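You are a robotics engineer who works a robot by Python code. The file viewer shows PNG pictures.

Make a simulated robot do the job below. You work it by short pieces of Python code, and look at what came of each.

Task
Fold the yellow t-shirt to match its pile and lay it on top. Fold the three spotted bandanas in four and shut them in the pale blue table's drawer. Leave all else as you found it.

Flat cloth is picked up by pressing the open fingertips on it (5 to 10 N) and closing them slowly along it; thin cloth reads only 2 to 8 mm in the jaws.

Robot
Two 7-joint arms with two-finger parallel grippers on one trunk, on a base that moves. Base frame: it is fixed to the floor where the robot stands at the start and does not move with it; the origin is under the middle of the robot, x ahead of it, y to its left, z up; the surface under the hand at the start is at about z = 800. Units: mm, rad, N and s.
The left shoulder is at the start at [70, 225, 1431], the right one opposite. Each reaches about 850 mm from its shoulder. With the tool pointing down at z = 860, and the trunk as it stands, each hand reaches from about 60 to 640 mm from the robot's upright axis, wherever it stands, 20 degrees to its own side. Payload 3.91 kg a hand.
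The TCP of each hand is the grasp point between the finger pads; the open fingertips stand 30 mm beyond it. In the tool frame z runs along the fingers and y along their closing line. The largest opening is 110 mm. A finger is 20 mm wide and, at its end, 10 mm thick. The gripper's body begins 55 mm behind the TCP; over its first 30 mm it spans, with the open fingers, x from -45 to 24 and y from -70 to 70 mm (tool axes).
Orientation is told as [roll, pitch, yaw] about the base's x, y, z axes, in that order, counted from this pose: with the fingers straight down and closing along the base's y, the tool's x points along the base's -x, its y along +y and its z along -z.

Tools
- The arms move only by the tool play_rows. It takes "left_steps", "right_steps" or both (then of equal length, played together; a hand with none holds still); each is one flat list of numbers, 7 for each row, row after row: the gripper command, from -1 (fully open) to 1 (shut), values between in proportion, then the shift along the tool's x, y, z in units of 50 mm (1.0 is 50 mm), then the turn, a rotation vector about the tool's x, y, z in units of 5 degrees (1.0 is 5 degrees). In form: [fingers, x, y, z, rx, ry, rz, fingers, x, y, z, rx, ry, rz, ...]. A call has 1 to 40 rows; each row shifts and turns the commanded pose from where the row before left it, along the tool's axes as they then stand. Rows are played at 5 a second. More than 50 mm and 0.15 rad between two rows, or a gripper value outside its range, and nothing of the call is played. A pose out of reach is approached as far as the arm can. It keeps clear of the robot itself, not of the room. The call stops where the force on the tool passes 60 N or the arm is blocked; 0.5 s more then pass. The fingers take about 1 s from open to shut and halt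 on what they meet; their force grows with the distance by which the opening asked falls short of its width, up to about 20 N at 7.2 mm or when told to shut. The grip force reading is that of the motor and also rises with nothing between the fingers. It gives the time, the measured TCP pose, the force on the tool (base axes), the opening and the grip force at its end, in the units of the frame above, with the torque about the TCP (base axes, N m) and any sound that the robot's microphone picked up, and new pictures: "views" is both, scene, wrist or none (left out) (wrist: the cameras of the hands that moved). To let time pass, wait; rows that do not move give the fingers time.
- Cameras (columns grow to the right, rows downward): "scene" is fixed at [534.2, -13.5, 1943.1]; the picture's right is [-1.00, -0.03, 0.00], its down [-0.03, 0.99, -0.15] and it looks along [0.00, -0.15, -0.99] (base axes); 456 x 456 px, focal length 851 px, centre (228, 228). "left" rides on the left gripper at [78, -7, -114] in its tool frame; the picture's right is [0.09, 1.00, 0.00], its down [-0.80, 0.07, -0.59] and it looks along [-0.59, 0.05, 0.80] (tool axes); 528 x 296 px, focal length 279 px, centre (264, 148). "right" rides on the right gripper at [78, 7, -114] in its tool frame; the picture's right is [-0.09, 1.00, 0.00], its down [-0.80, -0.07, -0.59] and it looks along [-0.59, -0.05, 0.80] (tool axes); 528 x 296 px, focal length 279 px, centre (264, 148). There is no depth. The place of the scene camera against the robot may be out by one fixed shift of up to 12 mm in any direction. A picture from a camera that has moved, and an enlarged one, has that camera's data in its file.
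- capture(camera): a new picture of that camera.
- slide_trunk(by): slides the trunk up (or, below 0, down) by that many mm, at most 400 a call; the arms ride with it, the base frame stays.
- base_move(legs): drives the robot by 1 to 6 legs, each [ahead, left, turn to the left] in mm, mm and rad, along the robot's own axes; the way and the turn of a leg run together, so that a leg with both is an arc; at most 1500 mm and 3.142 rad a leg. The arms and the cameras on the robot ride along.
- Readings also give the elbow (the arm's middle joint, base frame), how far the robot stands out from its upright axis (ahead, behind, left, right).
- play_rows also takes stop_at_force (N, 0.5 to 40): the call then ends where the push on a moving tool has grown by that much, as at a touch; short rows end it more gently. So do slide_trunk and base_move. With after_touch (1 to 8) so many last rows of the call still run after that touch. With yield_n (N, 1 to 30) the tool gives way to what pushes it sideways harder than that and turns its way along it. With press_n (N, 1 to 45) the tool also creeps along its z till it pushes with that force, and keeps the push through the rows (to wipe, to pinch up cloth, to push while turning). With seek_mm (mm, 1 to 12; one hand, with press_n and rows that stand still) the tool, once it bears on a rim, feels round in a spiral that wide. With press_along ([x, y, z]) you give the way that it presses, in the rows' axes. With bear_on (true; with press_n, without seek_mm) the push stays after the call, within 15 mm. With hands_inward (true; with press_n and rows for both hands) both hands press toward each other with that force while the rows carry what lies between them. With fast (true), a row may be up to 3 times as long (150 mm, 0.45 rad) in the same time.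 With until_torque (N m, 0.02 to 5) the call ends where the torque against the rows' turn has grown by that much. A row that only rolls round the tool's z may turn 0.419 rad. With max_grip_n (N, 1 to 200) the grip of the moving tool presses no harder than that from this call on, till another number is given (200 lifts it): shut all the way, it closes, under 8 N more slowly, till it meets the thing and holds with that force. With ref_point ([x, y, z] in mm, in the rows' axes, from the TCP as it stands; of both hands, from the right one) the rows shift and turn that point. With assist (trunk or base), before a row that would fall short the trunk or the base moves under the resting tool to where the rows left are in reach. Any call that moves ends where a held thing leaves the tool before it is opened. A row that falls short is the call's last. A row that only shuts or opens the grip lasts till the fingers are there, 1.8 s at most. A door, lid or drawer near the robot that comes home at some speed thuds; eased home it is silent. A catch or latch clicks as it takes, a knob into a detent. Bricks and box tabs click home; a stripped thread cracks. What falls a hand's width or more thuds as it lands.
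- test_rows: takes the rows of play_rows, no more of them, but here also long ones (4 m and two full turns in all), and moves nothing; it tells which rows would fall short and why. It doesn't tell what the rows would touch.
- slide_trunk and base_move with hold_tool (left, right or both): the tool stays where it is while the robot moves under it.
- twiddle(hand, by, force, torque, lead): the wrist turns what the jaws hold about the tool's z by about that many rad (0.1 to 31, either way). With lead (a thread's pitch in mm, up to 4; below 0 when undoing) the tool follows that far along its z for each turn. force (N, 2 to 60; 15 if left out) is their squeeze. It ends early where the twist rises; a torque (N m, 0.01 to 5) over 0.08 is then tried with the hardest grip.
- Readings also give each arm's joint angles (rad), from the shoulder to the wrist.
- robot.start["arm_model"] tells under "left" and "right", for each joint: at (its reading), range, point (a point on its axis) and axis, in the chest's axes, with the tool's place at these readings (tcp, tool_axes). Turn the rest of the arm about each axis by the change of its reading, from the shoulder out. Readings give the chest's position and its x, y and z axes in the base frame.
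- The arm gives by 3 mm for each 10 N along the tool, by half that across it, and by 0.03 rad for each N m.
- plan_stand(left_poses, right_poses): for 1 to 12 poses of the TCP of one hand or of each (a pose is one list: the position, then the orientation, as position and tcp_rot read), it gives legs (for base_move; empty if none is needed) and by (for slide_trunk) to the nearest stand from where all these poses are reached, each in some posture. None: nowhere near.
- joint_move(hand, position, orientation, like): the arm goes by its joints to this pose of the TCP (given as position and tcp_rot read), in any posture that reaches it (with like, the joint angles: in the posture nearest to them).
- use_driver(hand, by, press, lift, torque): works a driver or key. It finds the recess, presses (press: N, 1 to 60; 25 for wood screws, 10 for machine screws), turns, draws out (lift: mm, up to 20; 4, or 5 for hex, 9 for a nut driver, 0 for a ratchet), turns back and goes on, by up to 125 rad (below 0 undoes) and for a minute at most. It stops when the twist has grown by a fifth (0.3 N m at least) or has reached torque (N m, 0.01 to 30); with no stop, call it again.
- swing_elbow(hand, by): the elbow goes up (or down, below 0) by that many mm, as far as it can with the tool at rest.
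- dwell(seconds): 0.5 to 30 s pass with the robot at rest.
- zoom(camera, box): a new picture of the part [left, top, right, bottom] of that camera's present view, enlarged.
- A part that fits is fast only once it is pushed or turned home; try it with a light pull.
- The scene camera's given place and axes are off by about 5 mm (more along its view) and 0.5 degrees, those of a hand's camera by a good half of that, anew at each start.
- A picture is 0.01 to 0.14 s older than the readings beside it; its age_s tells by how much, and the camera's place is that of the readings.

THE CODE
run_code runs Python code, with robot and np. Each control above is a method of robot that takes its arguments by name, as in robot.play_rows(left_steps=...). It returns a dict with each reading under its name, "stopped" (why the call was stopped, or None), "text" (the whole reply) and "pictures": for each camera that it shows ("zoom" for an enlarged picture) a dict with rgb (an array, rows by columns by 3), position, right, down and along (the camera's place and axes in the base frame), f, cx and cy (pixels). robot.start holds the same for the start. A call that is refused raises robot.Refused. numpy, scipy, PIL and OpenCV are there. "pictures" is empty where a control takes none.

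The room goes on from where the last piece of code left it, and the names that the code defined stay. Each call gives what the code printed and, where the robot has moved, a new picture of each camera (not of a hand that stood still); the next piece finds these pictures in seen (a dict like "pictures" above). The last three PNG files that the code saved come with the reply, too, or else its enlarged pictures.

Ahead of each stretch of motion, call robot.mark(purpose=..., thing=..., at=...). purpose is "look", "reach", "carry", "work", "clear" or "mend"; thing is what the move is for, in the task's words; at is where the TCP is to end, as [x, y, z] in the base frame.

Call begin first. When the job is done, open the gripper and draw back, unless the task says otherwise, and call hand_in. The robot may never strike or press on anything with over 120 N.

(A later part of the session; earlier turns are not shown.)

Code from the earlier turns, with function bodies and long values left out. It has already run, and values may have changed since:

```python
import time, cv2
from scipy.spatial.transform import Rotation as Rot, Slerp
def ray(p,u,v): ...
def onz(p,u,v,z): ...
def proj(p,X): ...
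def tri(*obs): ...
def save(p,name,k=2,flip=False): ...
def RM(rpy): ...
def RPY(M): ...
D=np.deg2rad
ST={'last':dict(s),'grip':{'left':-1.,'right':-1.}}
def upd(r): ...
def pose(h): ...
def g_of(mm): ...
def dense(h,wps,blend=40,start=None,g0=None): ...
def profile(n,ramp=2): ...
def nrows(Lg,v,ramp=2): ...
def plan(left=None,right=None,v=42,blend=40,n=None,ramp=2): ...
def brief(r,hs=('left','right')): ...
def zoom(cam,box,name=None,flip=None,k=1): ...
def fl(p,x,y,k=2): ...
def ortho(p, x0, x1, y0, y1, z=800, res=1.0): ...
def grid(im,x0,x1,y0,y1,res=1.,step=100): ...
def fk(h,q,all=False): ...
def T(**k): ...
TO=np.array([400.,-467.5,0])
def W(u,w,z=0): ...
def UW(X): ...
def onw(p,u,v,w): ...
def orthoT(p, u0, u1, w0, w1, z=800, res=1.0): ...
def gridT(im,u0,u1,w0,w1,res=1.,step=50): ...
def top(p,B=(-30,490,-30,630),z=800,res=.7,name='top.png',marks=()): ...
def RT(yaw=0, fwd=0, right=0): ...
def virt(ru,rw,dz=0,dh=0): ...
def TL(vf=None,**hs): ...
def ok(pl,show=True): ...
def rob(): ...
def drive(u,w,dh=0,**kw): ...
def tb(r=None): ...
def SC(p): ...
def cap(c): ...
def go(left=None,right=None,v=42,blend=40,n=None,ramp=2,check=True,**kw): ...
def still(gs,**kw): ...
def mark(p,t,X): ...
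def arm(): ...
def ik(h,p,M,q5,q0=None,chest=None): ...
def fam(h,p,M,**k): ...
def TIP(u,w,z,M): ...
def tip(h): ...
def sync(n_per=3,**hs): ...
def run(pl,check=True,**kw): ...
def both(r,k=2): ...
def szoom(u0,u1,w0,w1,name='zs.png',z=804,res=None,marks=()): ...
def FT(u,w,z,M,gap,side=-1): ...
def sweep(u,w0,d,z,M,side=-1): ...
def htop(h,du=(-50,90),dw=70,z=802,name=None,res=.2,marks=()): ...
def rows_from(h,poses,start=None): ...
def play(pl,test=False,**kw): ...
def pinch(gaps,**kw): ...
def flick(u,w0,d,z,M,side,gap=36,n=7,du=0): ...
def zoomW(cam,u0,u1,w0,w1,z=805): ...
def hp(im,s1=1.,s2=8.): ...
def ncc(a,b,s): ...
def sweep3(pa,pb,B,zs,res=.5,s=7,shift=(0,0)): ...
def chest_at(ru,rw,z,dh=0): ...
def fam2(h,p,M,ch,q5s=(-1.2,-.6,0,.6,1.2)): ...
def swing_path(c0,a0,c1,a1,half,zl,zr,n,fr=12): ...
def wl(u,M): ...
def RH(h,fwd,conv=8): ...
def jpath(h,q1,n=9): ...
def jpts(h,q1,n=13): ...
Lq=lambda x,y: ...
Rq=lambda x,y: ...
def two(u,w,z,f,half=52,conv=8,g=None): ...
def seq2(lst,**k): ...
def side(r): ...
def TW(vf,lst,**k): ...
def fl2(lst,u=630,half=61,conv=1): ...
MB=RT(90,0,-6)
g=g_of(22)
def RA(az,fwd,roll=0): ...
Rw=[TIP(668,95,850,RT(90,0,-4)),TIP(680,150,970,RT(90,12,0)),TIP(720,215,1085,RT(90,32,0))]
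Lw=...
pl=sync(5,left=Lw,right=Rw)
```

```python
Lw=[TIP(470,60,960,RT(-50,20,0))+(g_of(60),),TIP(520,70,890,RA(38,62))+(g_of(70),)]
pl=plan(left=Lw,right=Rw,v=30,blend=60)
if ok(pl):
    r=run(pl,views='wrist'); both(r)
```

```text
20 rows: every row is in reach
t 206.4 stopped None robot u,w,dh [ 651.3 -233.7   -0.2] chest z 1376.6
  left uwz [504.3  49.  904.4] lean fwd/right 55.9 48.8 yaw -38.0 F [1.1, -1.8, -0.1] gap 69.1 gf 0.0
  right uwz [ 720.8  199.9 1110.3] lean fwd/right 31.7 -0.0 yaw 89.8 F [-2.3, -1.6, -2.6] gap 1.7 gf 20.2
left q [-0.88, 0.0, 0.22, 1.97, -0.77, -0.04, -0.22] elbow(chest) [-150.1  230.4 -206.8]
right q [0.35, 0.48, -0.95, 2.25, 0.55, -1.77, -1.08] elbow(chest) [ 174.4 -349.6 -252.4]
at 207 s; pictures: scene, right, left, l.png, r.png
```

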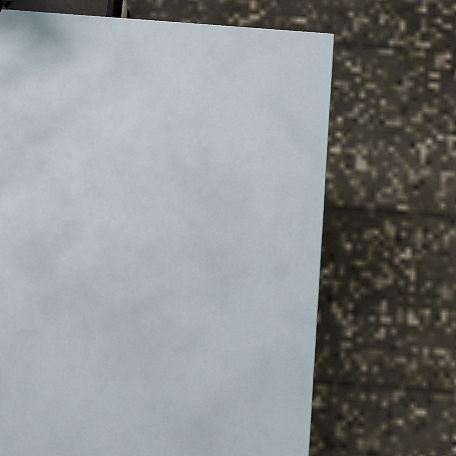

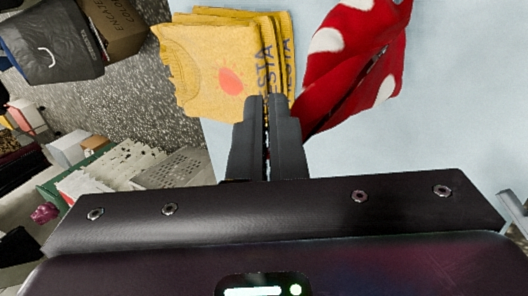

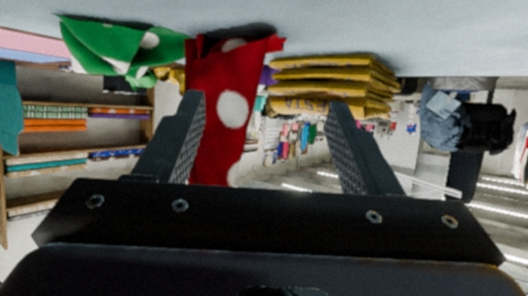

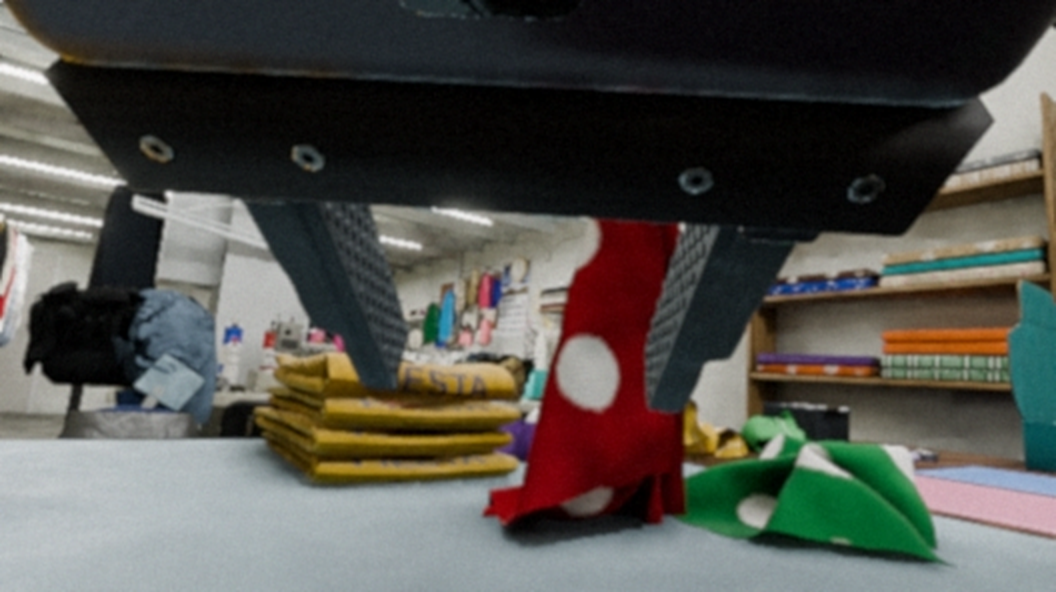

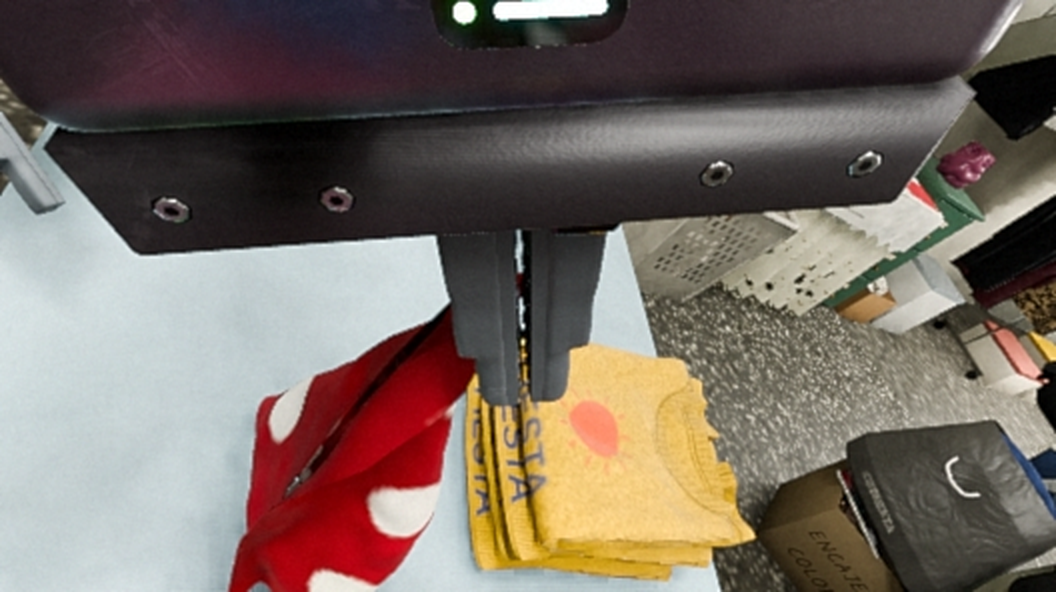

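```python
def fresh():
    r=upd(robot.play_rows(left_steps=[ST['grip']['left'],0,0,0,0,0,0])); return r
mark('carry','red spotted bandana',W(300,230,1255))
r=upd(robot.slide_trunk(by=60))
pl=plan(right=[TIP(735,265,1232,RT(90,48,0))],v=26)
if ok(pl):
    r=run(pl)
    r=drive(225,-290); arm()
    A={c:cap(c) for c in ('left','right','scene')}; both({'pictures':A}); save(A['scene'],'s.png',2)
```

```text
6 rows: every row is in reach
t 209.7 stopped None robot u,w,dh [ 651.3 -233.7   -0.2] chest z 1436.1
  left uwz [504.8  49.2 964.7] lean fwd/right 55.9 48.8 yaw -38.0 F [1.6, -0.6, -0.6] gap 69.1 gf 0.1
  right uwz [ 734.5  243.  1253. ] lean fwd/right 48.2 0.3 yaw 90.1 F [-3.2, -1.4, -2.5] gap 1.7 gf 19.6
left q [-0.88, -0.0, 0.22, 1.98, -0.78, -0.05, -0.22] elbow(chest) [-150.4  227.6 -206.4]
right q [0.54, 0.58, -0.96, 2.32, 0.48, -1.69, -0.99] elbow(chest) [ 211.4 -374.4 -216.7]
t 213.1 stopped None robot u,w,dh [ 228.6 -291.6    0.3] chest z 1436.1
  left uwz [ 83.2  -7.4 964.6] lean fwd/right 56.0 48.6 yaw -37.7 F [2.2, -0.7, -0.1] gap 69.1 gf 0.1
  right uwz [ 312.1  186.8 1253.3] lean fwd/right 48.1 0.2 yaw 90.3 F [-2.1, 0.4, -2.5] gap 1.7 gf 20.3
left q [-0.88, -0.0, 0.22, 1.98, -0.78, -0.05, -0.22] elbow(chest) [-150.7  226.6 -206.2]
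right q [0.54, 0.58, -0.96, 2.32, 0.48, -1.7, -0.99] elbow(chest) [ 212.4 -375.7 -217. ]
at 213 s; pictures: scene, right, left, l.png, r.png, s.png
```

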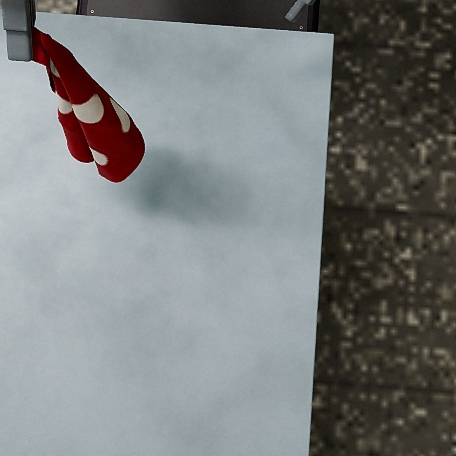

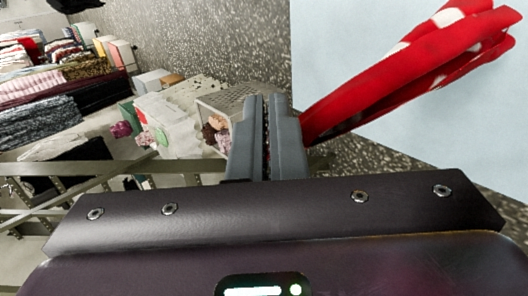

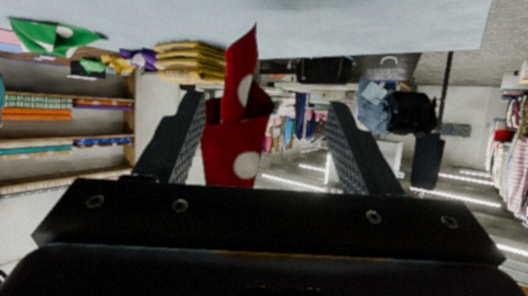

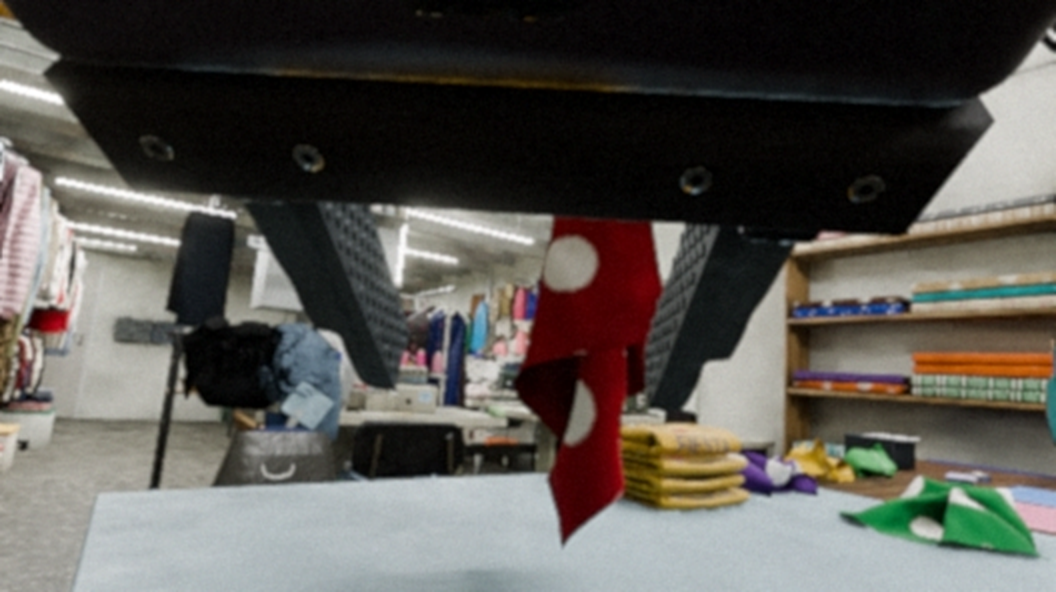

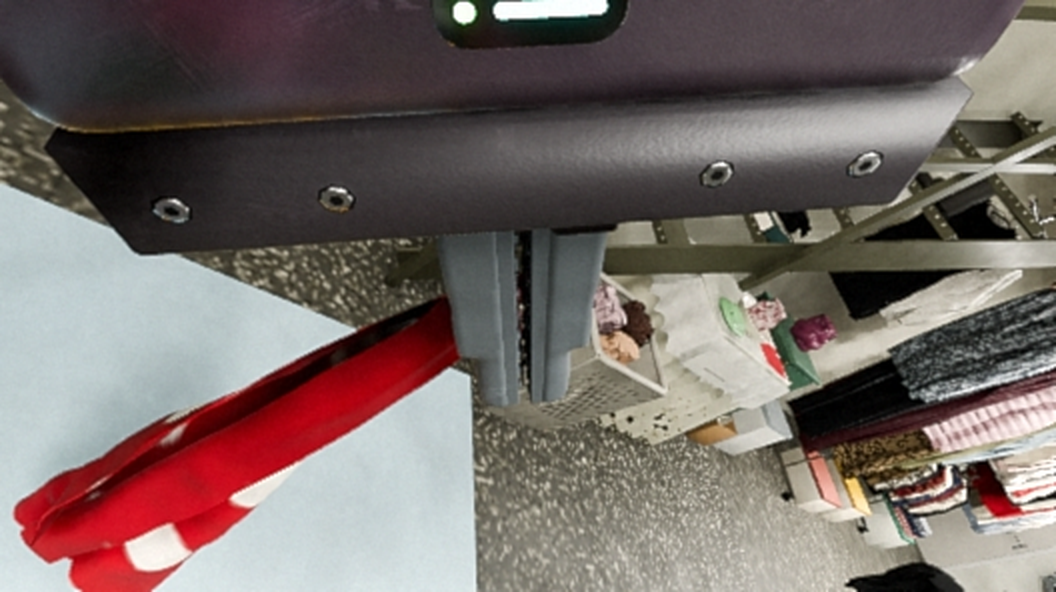

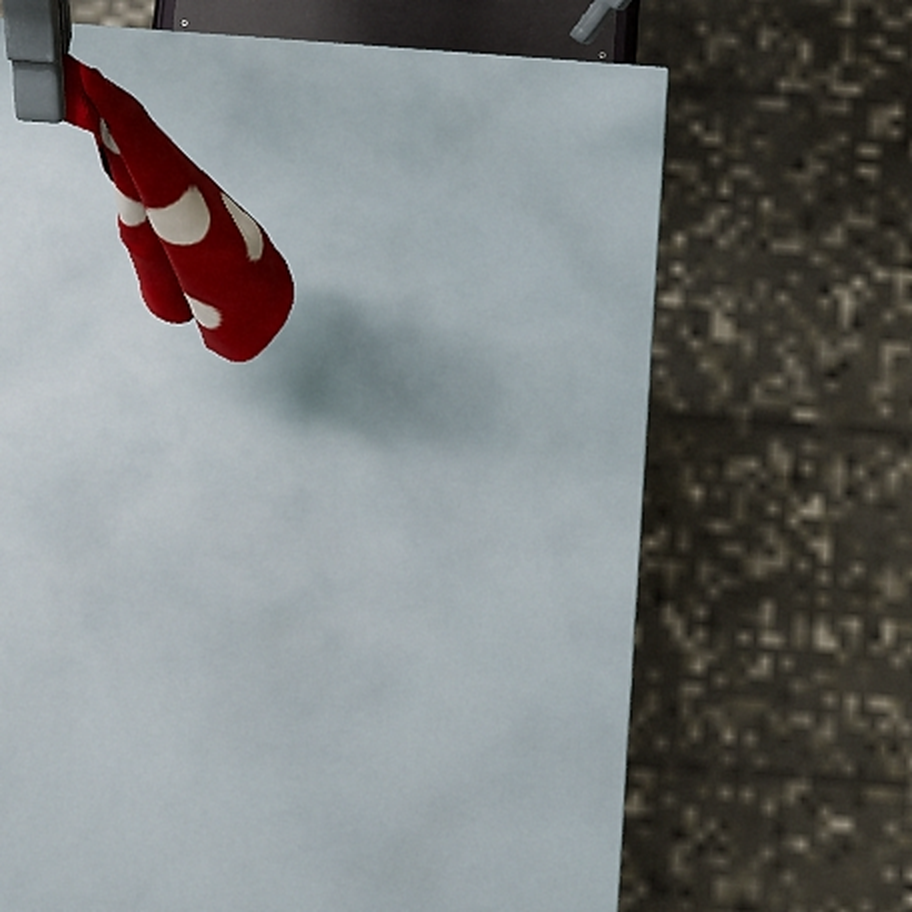

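```python
zl=zoom('left',[170,15,310,190],'zl.png',k=2); zl2=zoom('left',[195,80,285,150],'zl2.png',k=2)
zr=zoom('right',[400,0,528,90],'zr.png',k=2)
```

```text
at 217 s; pictures: zl.png, zl2.png, zr.png
```

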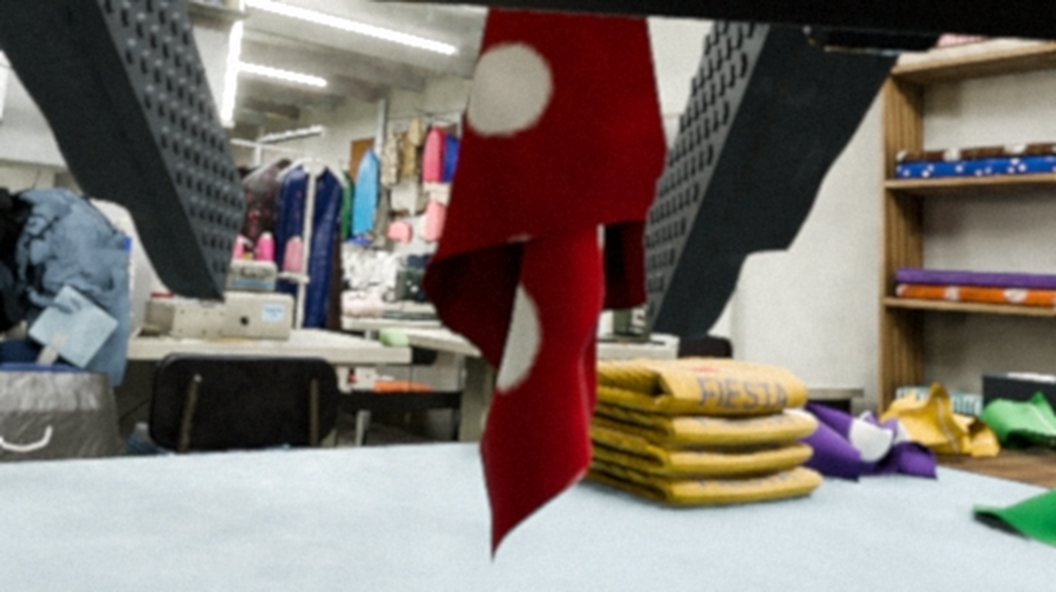

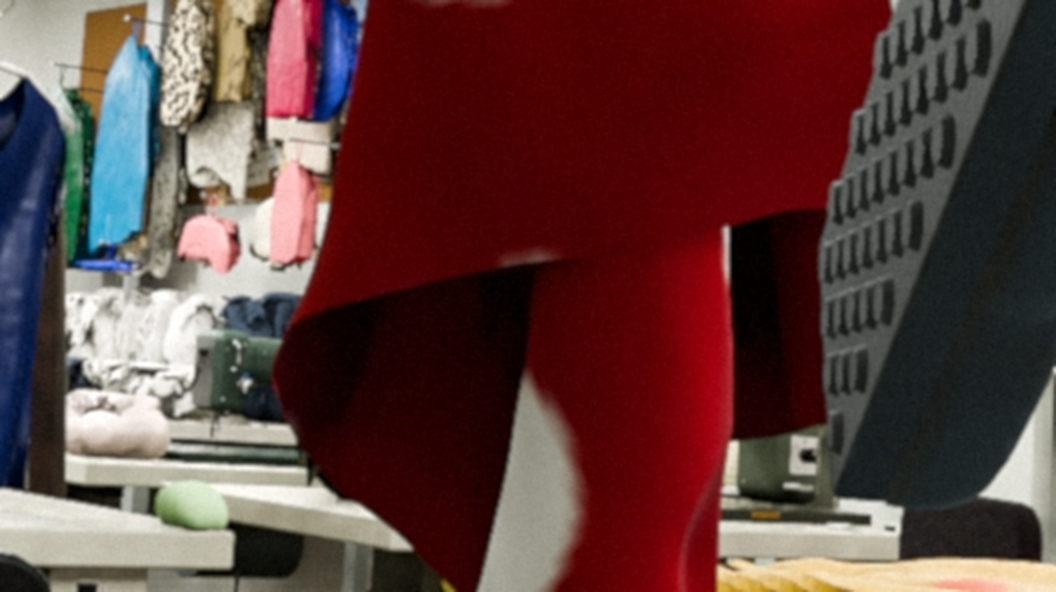

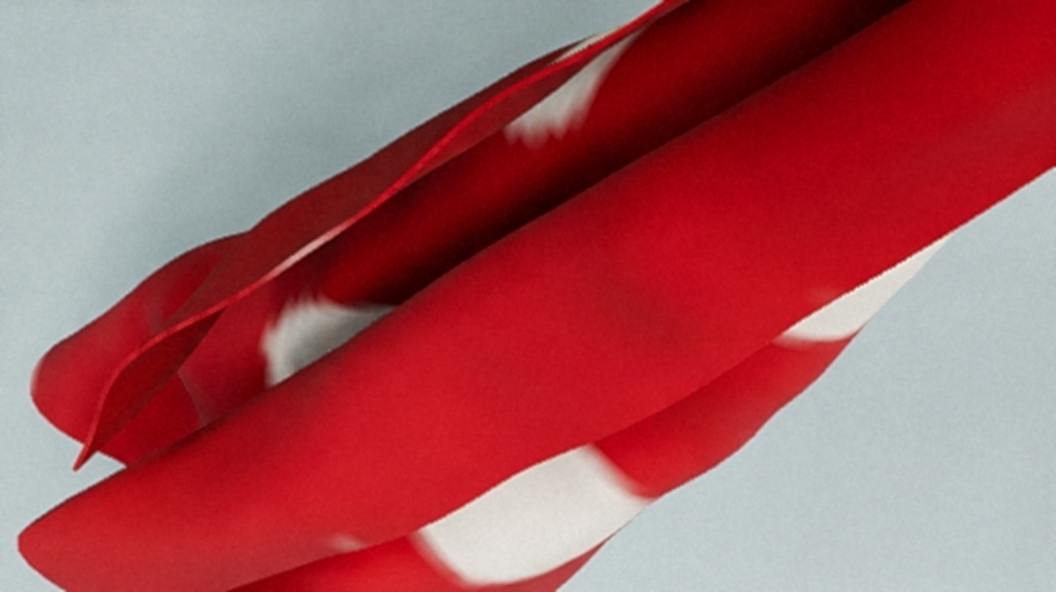

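```python
X,e=tri(fl(zl,666,215),fl(zr,77,467)); print('corner',UW(X),np.round(e,1),'dist from tips',np.linalg.norm(UW(X)-tip('right')))
S=cap('scene'); print('tip',tip('right'))
X,e=tri(fl(zl,425,285),(S,293/2,290/2)); print('left bulge',UW(X),np.round(e,1))
def rolled(a,tp=None,f=48):
    t=tip('right') if tp is None else tp; return TIP(*t,RT(90,f,0)@Rot.from_rotvec([0,0,D(a)]).as_matrix())
for a in (60,90,120,150,-90):
    print(a); ok(plan(right=[rolled(a/2),rolled(a)],v=40))
```

```text
corner [316.2 154.6 982.6] [3.9 3.9] dist from tips 256.58291718112184
tip [ 312.2  209.2 1233.3]
left bulge [229.3 209.9 946.5] [1.5 1.5]
60
    11 rows: right hand would fall short: row 6, 7, 8, 9, 10 (row 6: the arm would meet the robot's body; short by 0.0 mm and 0.122 rad; another posture of the arm reaches the last pose)
90
    16 rows: right hand would fall short: row 6, 7, 8, 9, 10, 11, 12, 13, 14, 15 (row 6: the arm would meet the robot's body; short by 0.0 mm and 0.105 rad; another posture of the arm reaches the last pose)
120
    20 rows: right hand would fall short: row 6, 7, 8, 9, 10, 11, 12, 13, 14, 15, 16, 17, 18, 19 (row 6: the arm would meet the robot's body; short by 0.0 mm and 0.122 rad; another posture of the arm reaches the last pose)
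150
    24 rows: right hand would fall short: row 6, 7, 8, 9, 10, 11, 12, 13, 14, 15, 16, 17, 18, 19, 20, 21, 22, 23 (row 6: the arm would meet the robot's body; short by 0.0 mm and 0.122 rad; another posture of the arm reaches the last pose)
-90
    15 rows: every row is in reach
at 217 s; pictures: scene
```

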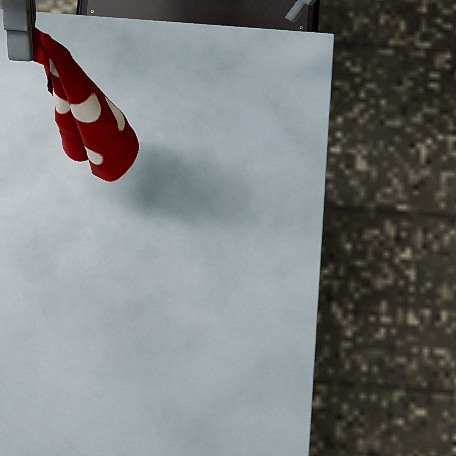

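```python
def RR(az,f,a): return Rot.from_rotvec([0,0,-D(az)]).as_matrix()@RT(90,f,0)@Rot.from_rotvec([0,0,D(a)]).as_matrix()
for (u,w,z,f,az) in ((312,230,1195,55,0),(312,250,1195,55,10),(330,260,1195,60,15),(330,290,1195,52,15)):
  for a in (70,110):
    print(u,w,z,f,az,a); ok(plan(right=[TIP((u+312)/2,(w+209)/2,1205,RR(az/2,f,a*.25)),TIP(u,w,z,RR(az,f,a))],v=36))
```

```text
312 230 1195 55 0 70
    14 rows: every row is in reach
312 230 1195 55 0 110
    20 rows: every row is in reach
312 250 1195 55 10 70
    15 rows: every row is in reach
312 250 1195 55 10 110
    21 rows: every row is in reach
330 260 1195 60 15 70
    16 rows: every row is in reach
330 260 1195 60 15 110
    22 rows: every row is in reach
330 290 1195 52 15 70
    16 rows: every row is in reach
330 290 1195 52 15 110
    22 rows: every row is in reach
at 217 s; pictures: scene
```

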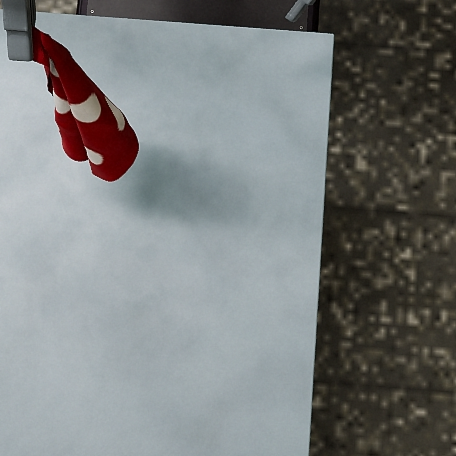

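```python
pl=plan(right=[TIP(305,230,1208,RR(5,54,20)),TIP(300,250,1200,RR(10,54,80))],v=32)
if ok(pl):
    mark('work','turn the red bandana to bring a second corner round',pl['right'][-1][0])
    r=run(pl,views='wrist')
    time.sleep(2)
    A={c:cap(c) for c in ('left','right','scene')}; both({'pictures':A})
    zl=zoom('left',[170,15,340,190],'zl.png',k=2)
```

```text
18 rows: every row is in reach
t 221.1 stopped None robot u,w,dh [ 228.5 -291.5    0.3] chest z 1436.1
  left uwz [ 83.7  -7.2 964.7] lean fwd/right 56.0 48.6 yaw -37.7 F [1.9, -0.7, -0.4] gap 69.1 gf 0.0
  right uwz [ 296.1  226.4 1217.4] lean fwd/right 53.7 13.1 yaw 7.1 F [-1.2, -1.8, -2.3] gap 1.7 gf 20.1
left q [-0.88, -0.0, 0.22, 1.98, -0.78, -0.05, -0.22] elbow(chest) [-151.1  227.2 -206.4]
right q [1.0, 0.58, -1.53, 2.09, 0.8, -1.68, 0.65] elbow(chest) [ 286.9 -374.3 -140.6]
at 221 s; pictures: scene, right, l.png, r.png, zl.png
```

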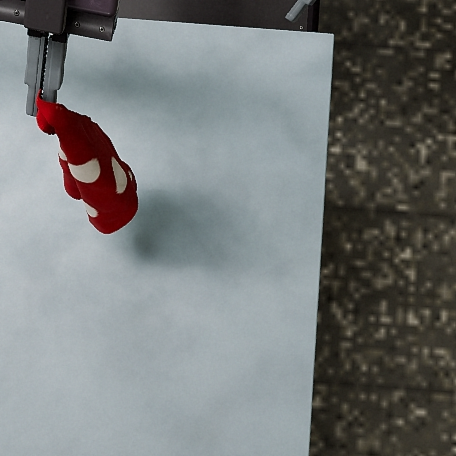

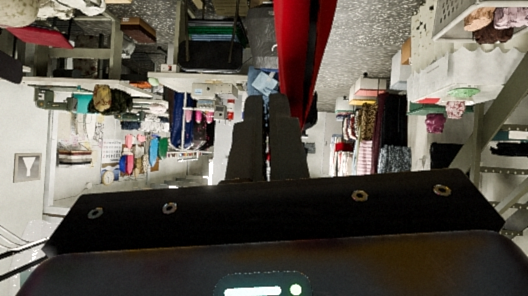

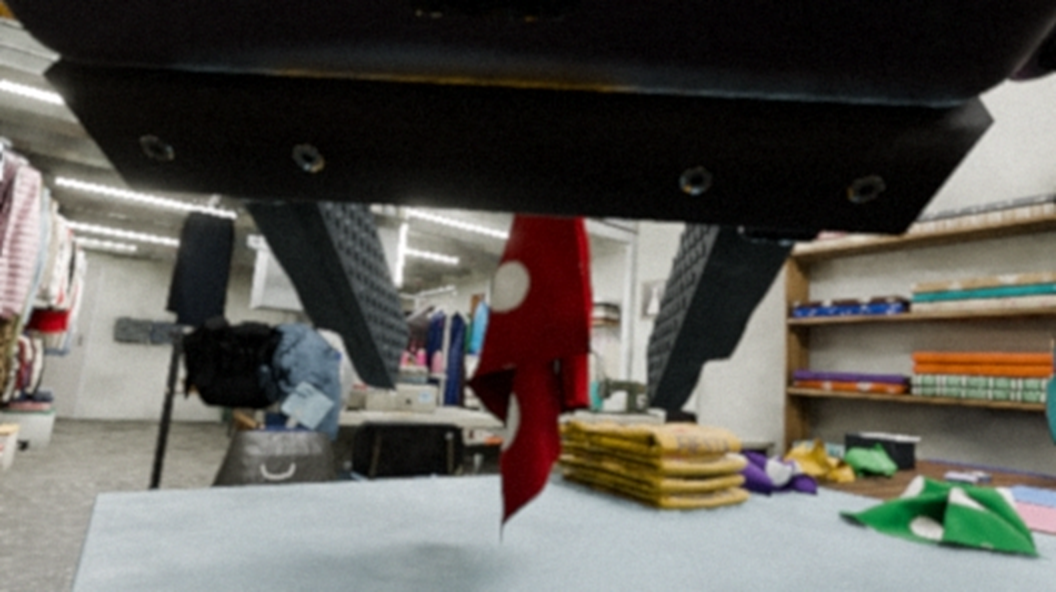

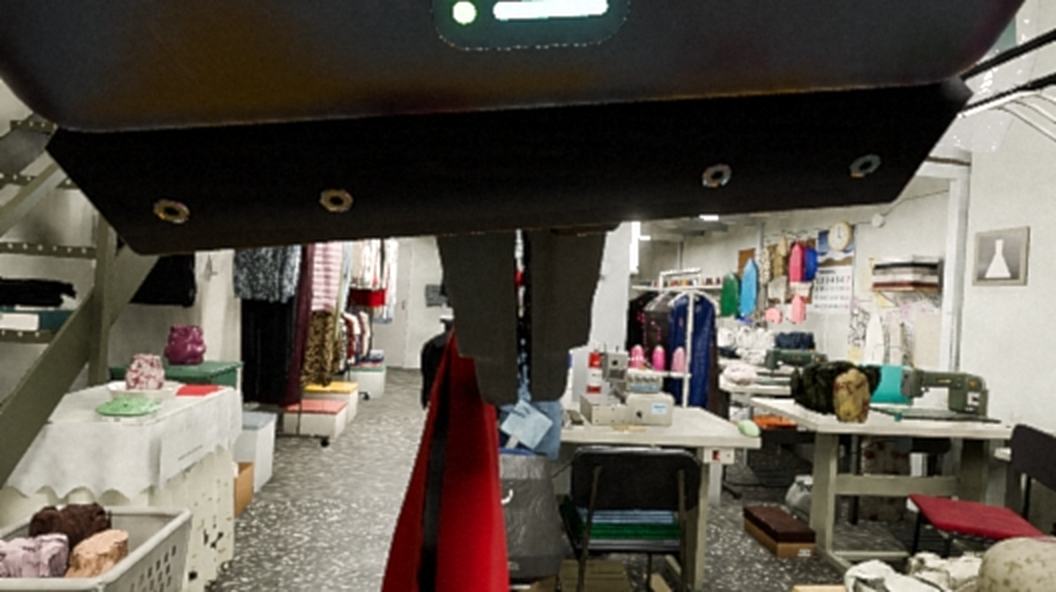

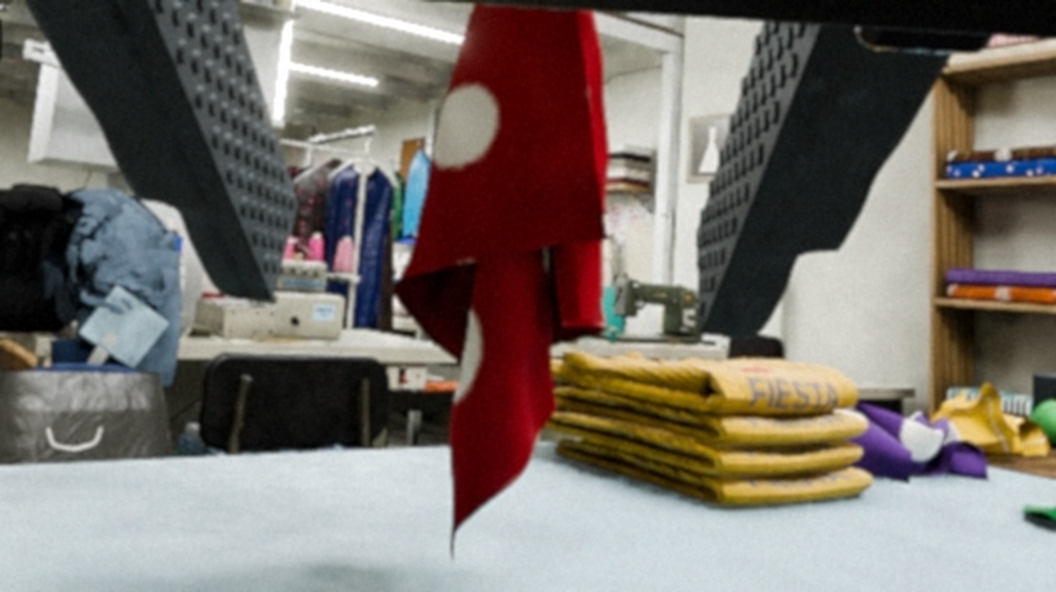

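```python
for (u,w,z,f,az,a) in ((300,240,1150,32,10,110),(300,240,1130,28,10,110),(300,260,1150,32,10,130),(300,240,1130,25,0,140),(300,240,1160,35,10,140)):
    print(u,w,z,f,az,a); ok(plan(right=[TIP(300,250,1180,RR(10,50,a)),TIP(u,w,z,RR(az,f,a))],v=36))
```

```text
300 240 1150 32 10 110
    10 rows: every row is in reach
300 240 1130 28 10 110
    11 rows: every row is in reach
300 260 1150 32 10 130
    13 rows: every row is in reach
300 240 1130 25 0 140
    16 rows: every row is in reach
300 240 1160 35 10 140
    15 rows: every row is in reach
at 221 s; pictures: scene
```

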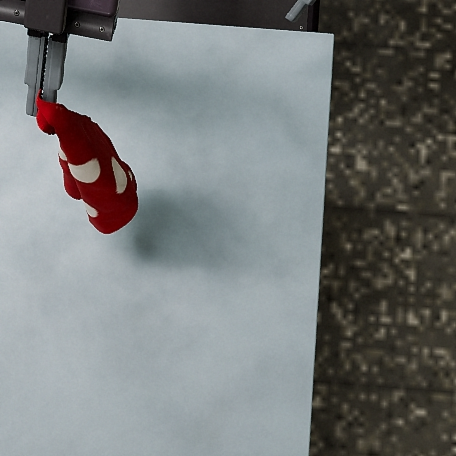

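```python
for z,f in ((1180,32),(1170,32),(1160,33)):
    pl=plan(right=[TIP(298,250,1190,RR(10,46,105)),TIP(295,245,z,RR(10,f,118))],v=26)
    if ok(pl): break
r=run(pl,views='wrist')
time.sleep(2)
A={c:cap(c) for c in ('left','right','scene')}; save(A['right'],'r.png',2,True)
zl=zoom('left',[170,15,340,190],'zl.png',k=2)
```

```text
13 rows: every row is in reach
t 224.2 stopped None robot u,w,dh [ 228.6 -291.5    0.3] chest z 1435.9
  left uwz [ 83.6  -7.3 964.6] lean fwd/right 56.0 48.6 yaw -37.7 F [1.9, -0.6, -0.4] gap 69.1 gf 0.0
  right uwz [ 292.5  229.7 1205.5] lean fwd/right 31.3 6.3 yaw -42.3 F [-0.7, -0.8, -1.8] gap 1.7 gf 19.6
left q [-0.88, -0.0, 0.22, 1.98, -0.78, -0.05, -0.22] elbow(chest) [-151.3  227.  -206.1]
right q [0.8, 0.37, -1.16, 1.91, 1.08, -1.96, 0.72] elbow(chest) [ 278.9 -316.8 -192.4]
at 227 s; pictures: scene, right, r.png, zl.png
```

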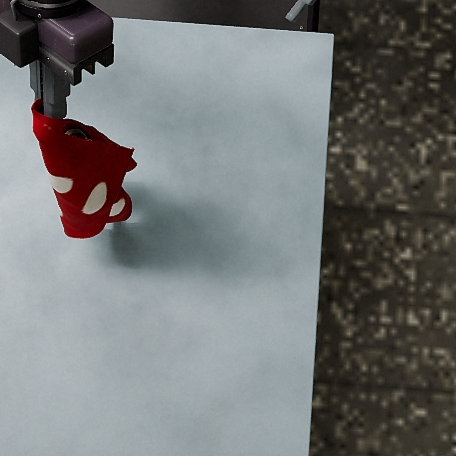

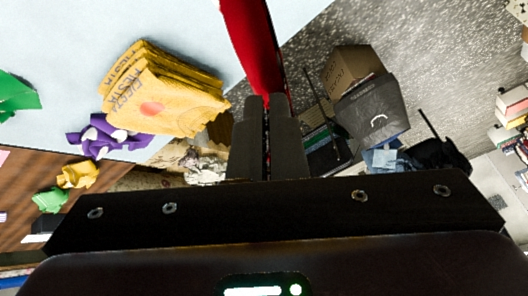

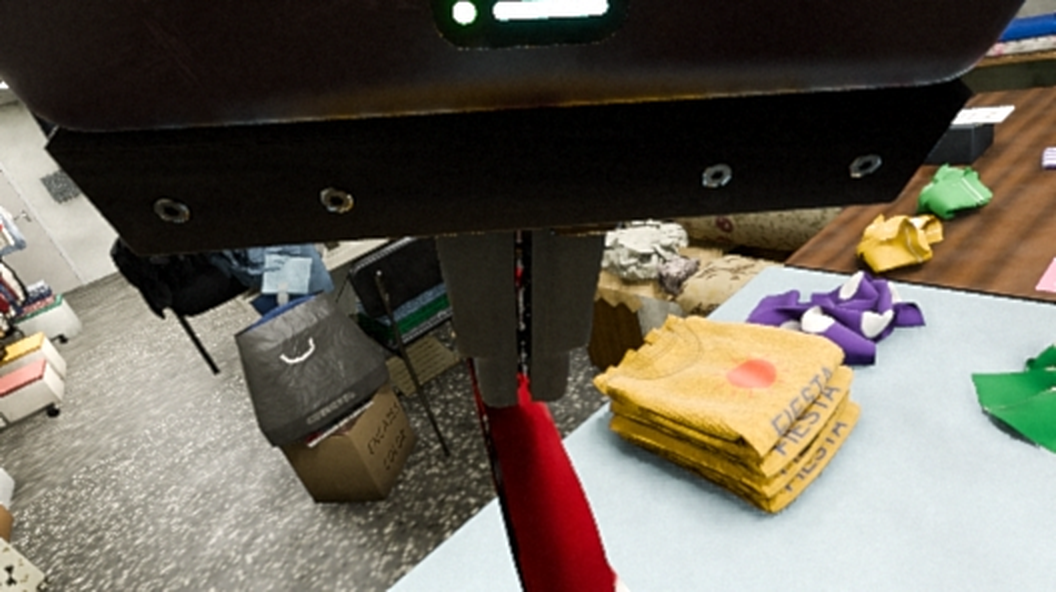

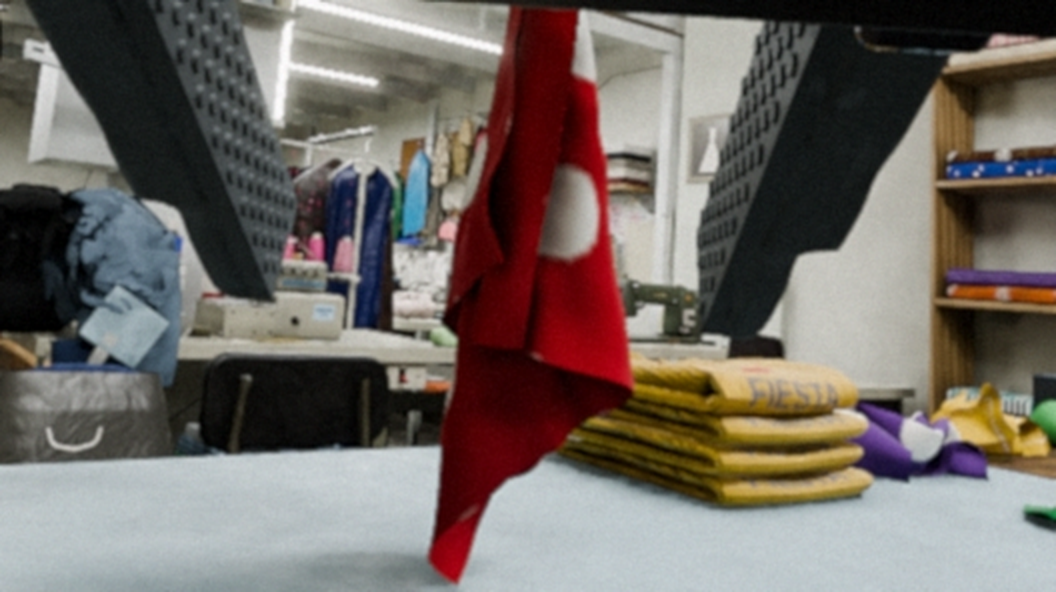

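```python
zl=zoom('left',[225,70,305,150],'zl.png',k=2)
zs=SC(zoom('scene',[50,120,150,240],'zs.png',k=2))
```

```text
at 227 s; pictures: zl.png, zs.png
```

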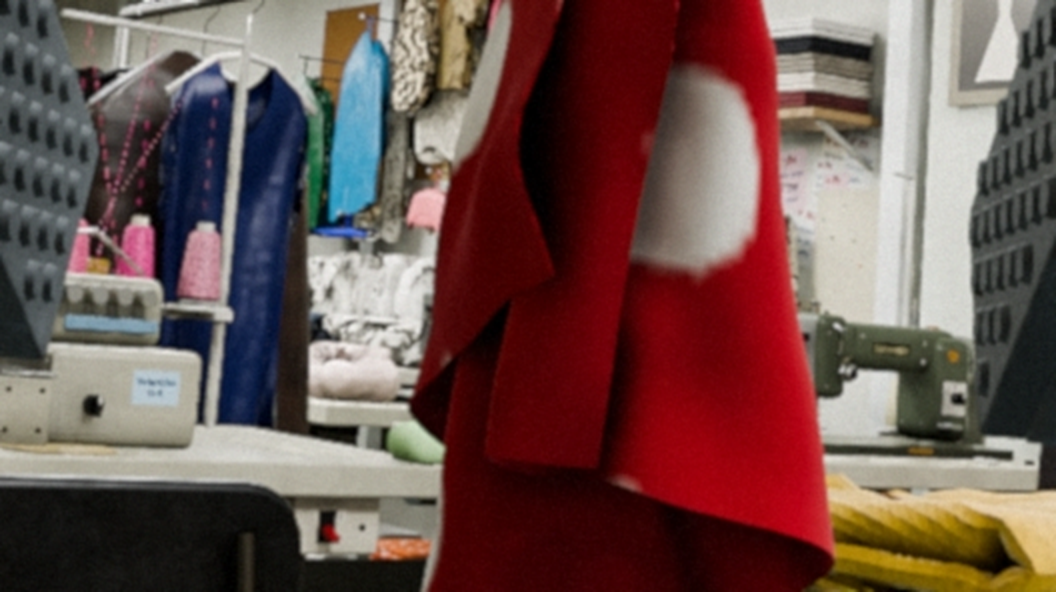

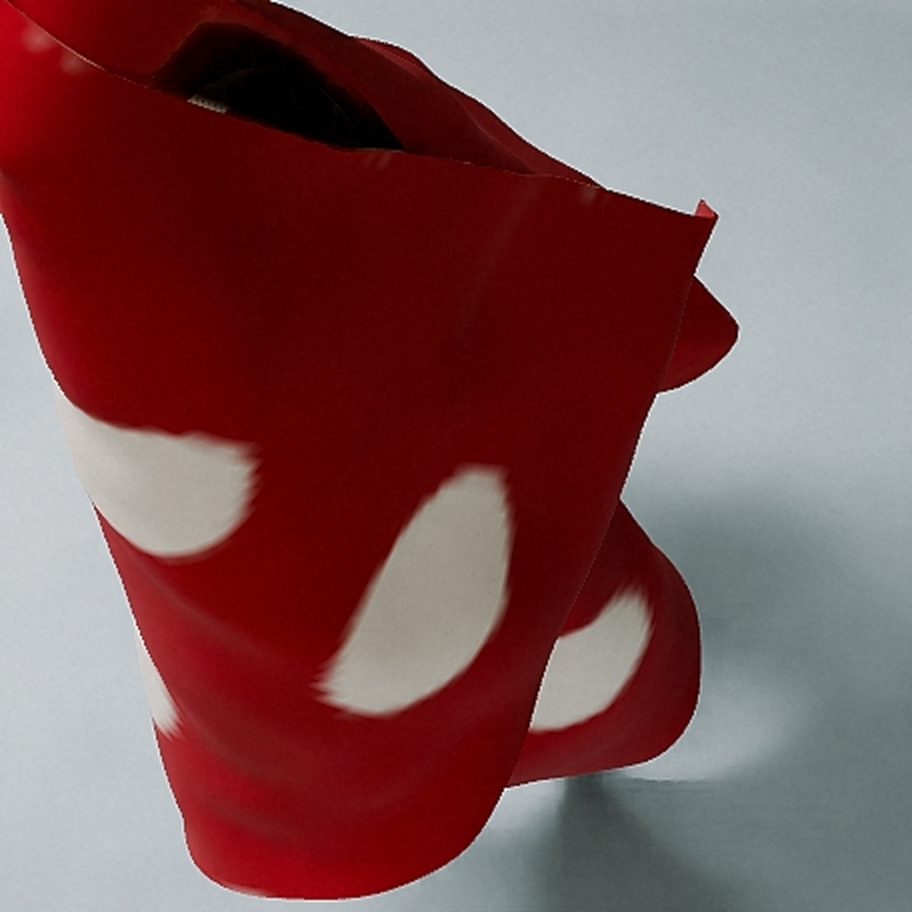

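```python
sz=lambda x,y,p=None,k=2:(p or zs,x/k,y/k)
for n,a,b in (('C1',(556,275),(718,218)),('C2',(598,467),(703,200)),('lobe',(487,460),(738,335)),('low edge spot',(447,360),(560,640)),('edge up',(520,150),(600,187))):
    X,e=tri(fl(zl,*a),sz(*b)); print(n,UW(X),np.round(e,1))
def curve_tri(pa,pts,pb,poly):
    """points in a matched along epipolar lines to a polyline in b"""
    poly=np.array(poly,float); dense_=np.concatenate([np.linspace(poly[i],poly[i+1],40) for i in range(len(poly)-1)])
    for a in pts:
        best=min((tri(pa(*a),pb(*b)) for b in dense_),key=lambda t:t[1][0]); print('  ',a,UW(best[0]),round(best[1][0],1))
curve_tri(lambda x,y:fl(zl,x,y),[(540,230),(520,150),(535,80),(560,10)],sz,[(718,218),(600,187),(500,170),(400,152),(220,112)])
curve_tri(lambda x,y:fl(zl,x,y),[(510,298),(480,330),(447,362),(415,400)],sz,[(718,218),(693,275),(660,393),(620,500),(560,640),(505,790),(470,850)])
```

```text
C1 [244.6 216.  956.9] [1.8 1.8]
C2 [251.3 205.2 920.8] [0.9 0.9]
lobe [242.3 227.8 919.9] [0.6 0.6]
low edge spot [264.4 282.2 937.3] [0.7 0.7]
edge up [251.3 225.3 984.5] [7.9 7.9]
   (540, 230) [244.2 219.  966. ] 0.1
   (520, 150) [240.6 223.  981.8] 0.1
   (535, 80) [244.4 225.4 996.7] 0.1
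   (560, 10) [ 250.9  227.6 1012.4] 0.1
   (510, 298) [248.  233.5 952.2] 0.0
   (480, 330) [252.9 251.  945.1] 0.0
   (447, 362) [262.2 277.3 937.1] 0.0
   (415, 400) [271.1 303.8 926.9] 0.0
at 227 s; pictures: none, as the robot has not moved
```

```python
MA=RA(20,74); dA=UW(TO+MA[:,2]); yA=UW(TO+MA[:,1]); print(dA*100,yA*100)
C1=np.array([244.,218,968])
tgt=C1-30*dA+9*yA   # right finger's pad just right of the edge with a 24 mm opening
pl=plan(left=[TIP(*(tgt-60*dA),MA)+(g_of(24),),TIP(*tgt,MA)+(g_of(24),)],v=36)
if ok(pl):
    mark('reach','second corner of the red bandana',pl['left'][-1][0])
    r=run(pl,views='wrist')
    zl3=zoom('left',[190,20,350,150],'zl.png',k=2); zs3=SC(zoom('scene',[90,110,170,190],'zs.png',k=2))
```

```text
[ 32.9  90.3 -27.6] [-94.   34.2   0. ]
    9 rows: every row is in reach
t 229.7 stopped None robot u,w,dh [ 228.5 -291.5    0.3] chest z 1436.3
  left uwz [216.4 167.  984.7] lean fwd/right 73.1 50.0 yaw -19.8 F [1.7, -2.9, -0.9] gap 25.2 gf 0.0
  right uwz [ 293.   229.7 1205.3] lean fwd/right 31.4 6.4 yaw -42.3 F [-1.7, -0.4, -1.6] gap 1.7 gf 20.1
left q [-0.44, -0.12, -0.3, 1.67, -0.05, 0.0, -0.26] elbow(chest) [ -44.4  183.  -276.5]
right q [0.81, 0.37, -1.17, 1.92, 1.08, -1.96, 0.73] elbow(chest) [ 278.2 -317.2 -191.5]
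at 230 s; pictures: scene, left, zl.png, zs.png
```

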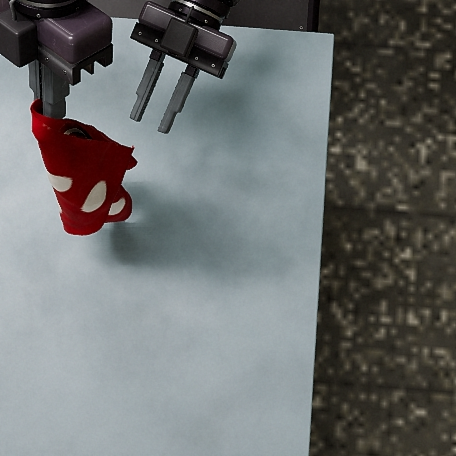

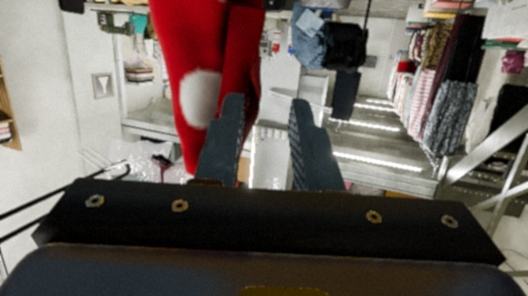

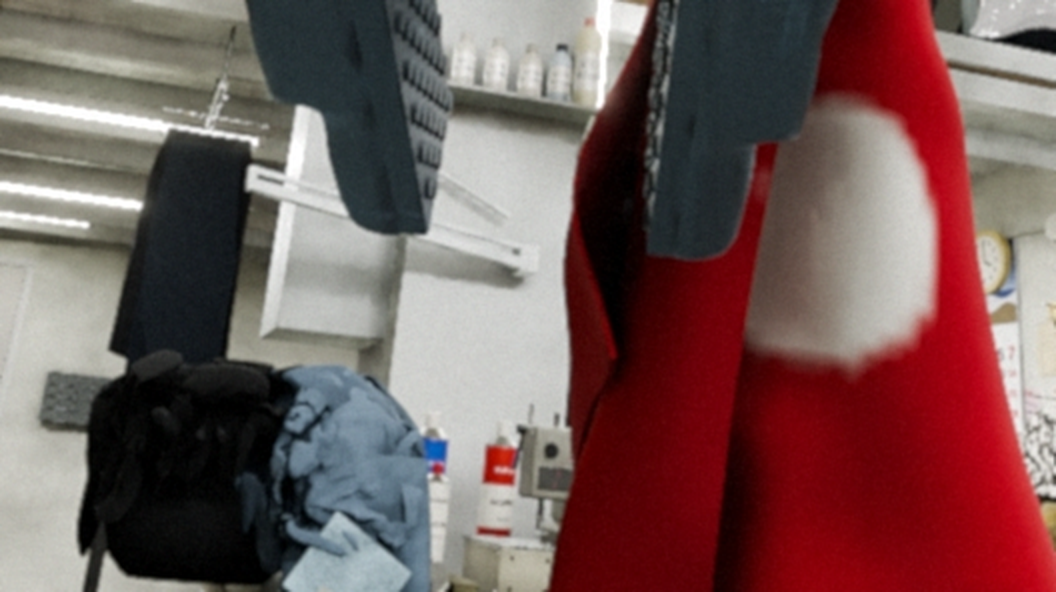

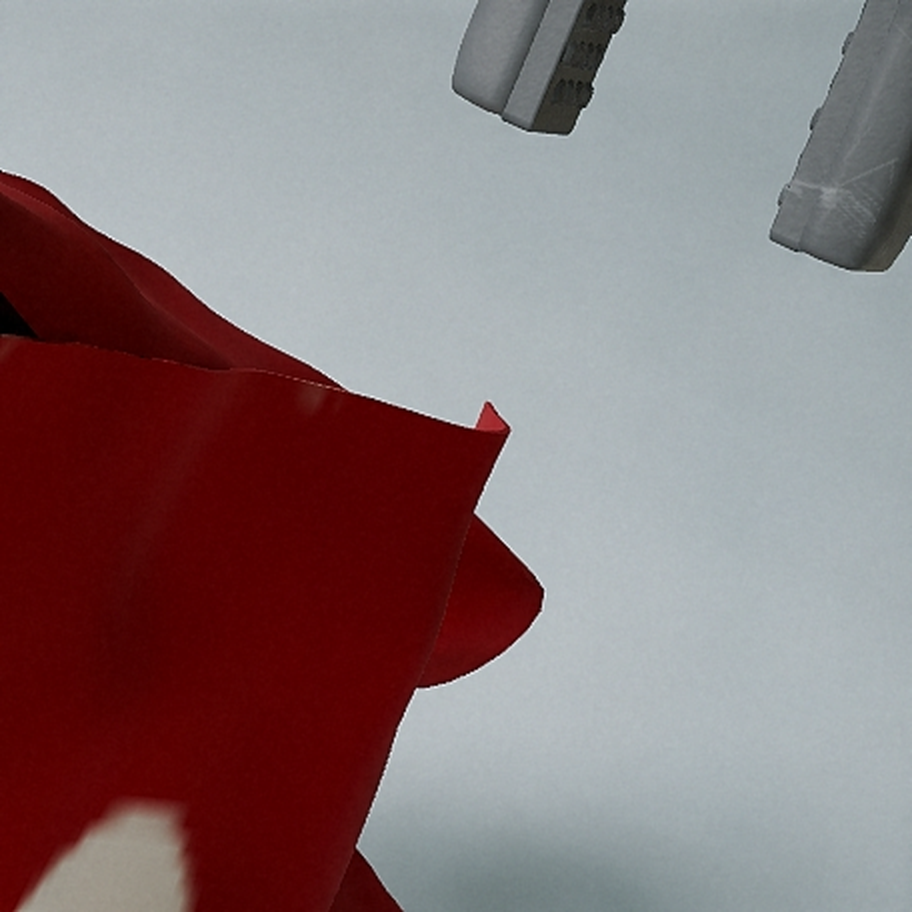

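```python
def intool(h,X):
    p,M=pose(h); return M.T@(X-(p+30*M[:,2]))
for n,a,b in (('C1',(556,275),(615,355)),('edge bend',(520,150),(575,205)),('C2 edge spot',(648,140),(760,185)),('C2 edge/spot low',(631,258),(745,335)),('cross',(512,298),(608,395))):
    X,e=tri(fl(zl,*a),fl(zl3,*b)); print(n,UW(X),np.round(e,1),'tool',intool('left',X))
for b in ((490,402),(510,430)):
    X,e=tri(fl(zl3,615,355),(zs3,b[0]/2,b[1]/2)); print(UW(X),np.round(e,1),intool('left',X))
print('finger check',UW(tri(fl(zl3,650,255),(zs3,572/2,133/2))[0]),intool('left',tri(fl(zl3,650,255),(zs3,572/2,133/2))[0]))
```

```text
C1 [240.9 207.8 957.4] [0.3 0.3] tool [13.4 -9.1 22.4]
edge bend [237.9 219.9 980.7] [0.8 0.8] tool [-11.9  -2.2  26. ]
C2 edge spot [264.7 212.7 986. ] [0.3 0.3] tool [-17.6 -29.8  26.8]
C2 edge/spot low [261.9 211.3 962.5] [0.6 0.6] tool [  5.6 -27.6  31.1]
cross [251.  236.6 953.3] [1.1 1.1] tool [ 8.9 -8.7 52.9]
[244.2 213.9 958.5] [0.9 0.9] [ 10.4 -10.1  28.8]
[243.4 216.  958.3] [0.7 0.7] [10.1 -8.6 30.4]
finger check [237.5 187.  968.2] [  8.7 -13.   -0.4]
at 230 s; pictures: none, as the robot has not moved
```

```python
def toolmove(h,d,g=None):
    p,M=pose(h); return (p+M@np.array(d,float),M,ST['grip'][h] if g is None else g)
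pl=plan(left=[toolmove('left',[3,0,43])],v=11)
r=run(pl,views='wrist')
zl=zoom('left',[190,20,350,150],'zl.png',k=2); zs3=SC(zoom('scene',[90,110,170,190],'zs.png',k=1.5))
```

```text
t 231.5 stopped None robot u,w,dh [ 228.6 -291.5    0.3] chest z 1436.2
  left uwz [230.1 205.2 969.8] lean fwd/right 73.1 50.2 yaw -19.8 F [2.4, -2.4, -1.8] gap 25.2 gf 0.0
  right uwz [ 293.2  229.8 1205.2] lean fwd/right 31.5 6.3 yaw -42.3 F [-1.3, -0.4, -1.5] gap 1.7 gf 20.1
left q [-0.29, -0.12, -0.33, 1.52, 0.0, 0.02, -0.21] elbow(chest) [  -0.8  184.6 -290.3]
right q [0.81, 0.38, -1.17, 1.92, 1.08, -1.96, 0.73] elbow(chest) [ 277.7 -316.8 -191.2]
at 231 s; pictures: scene, left, zl.png, zs.png
```

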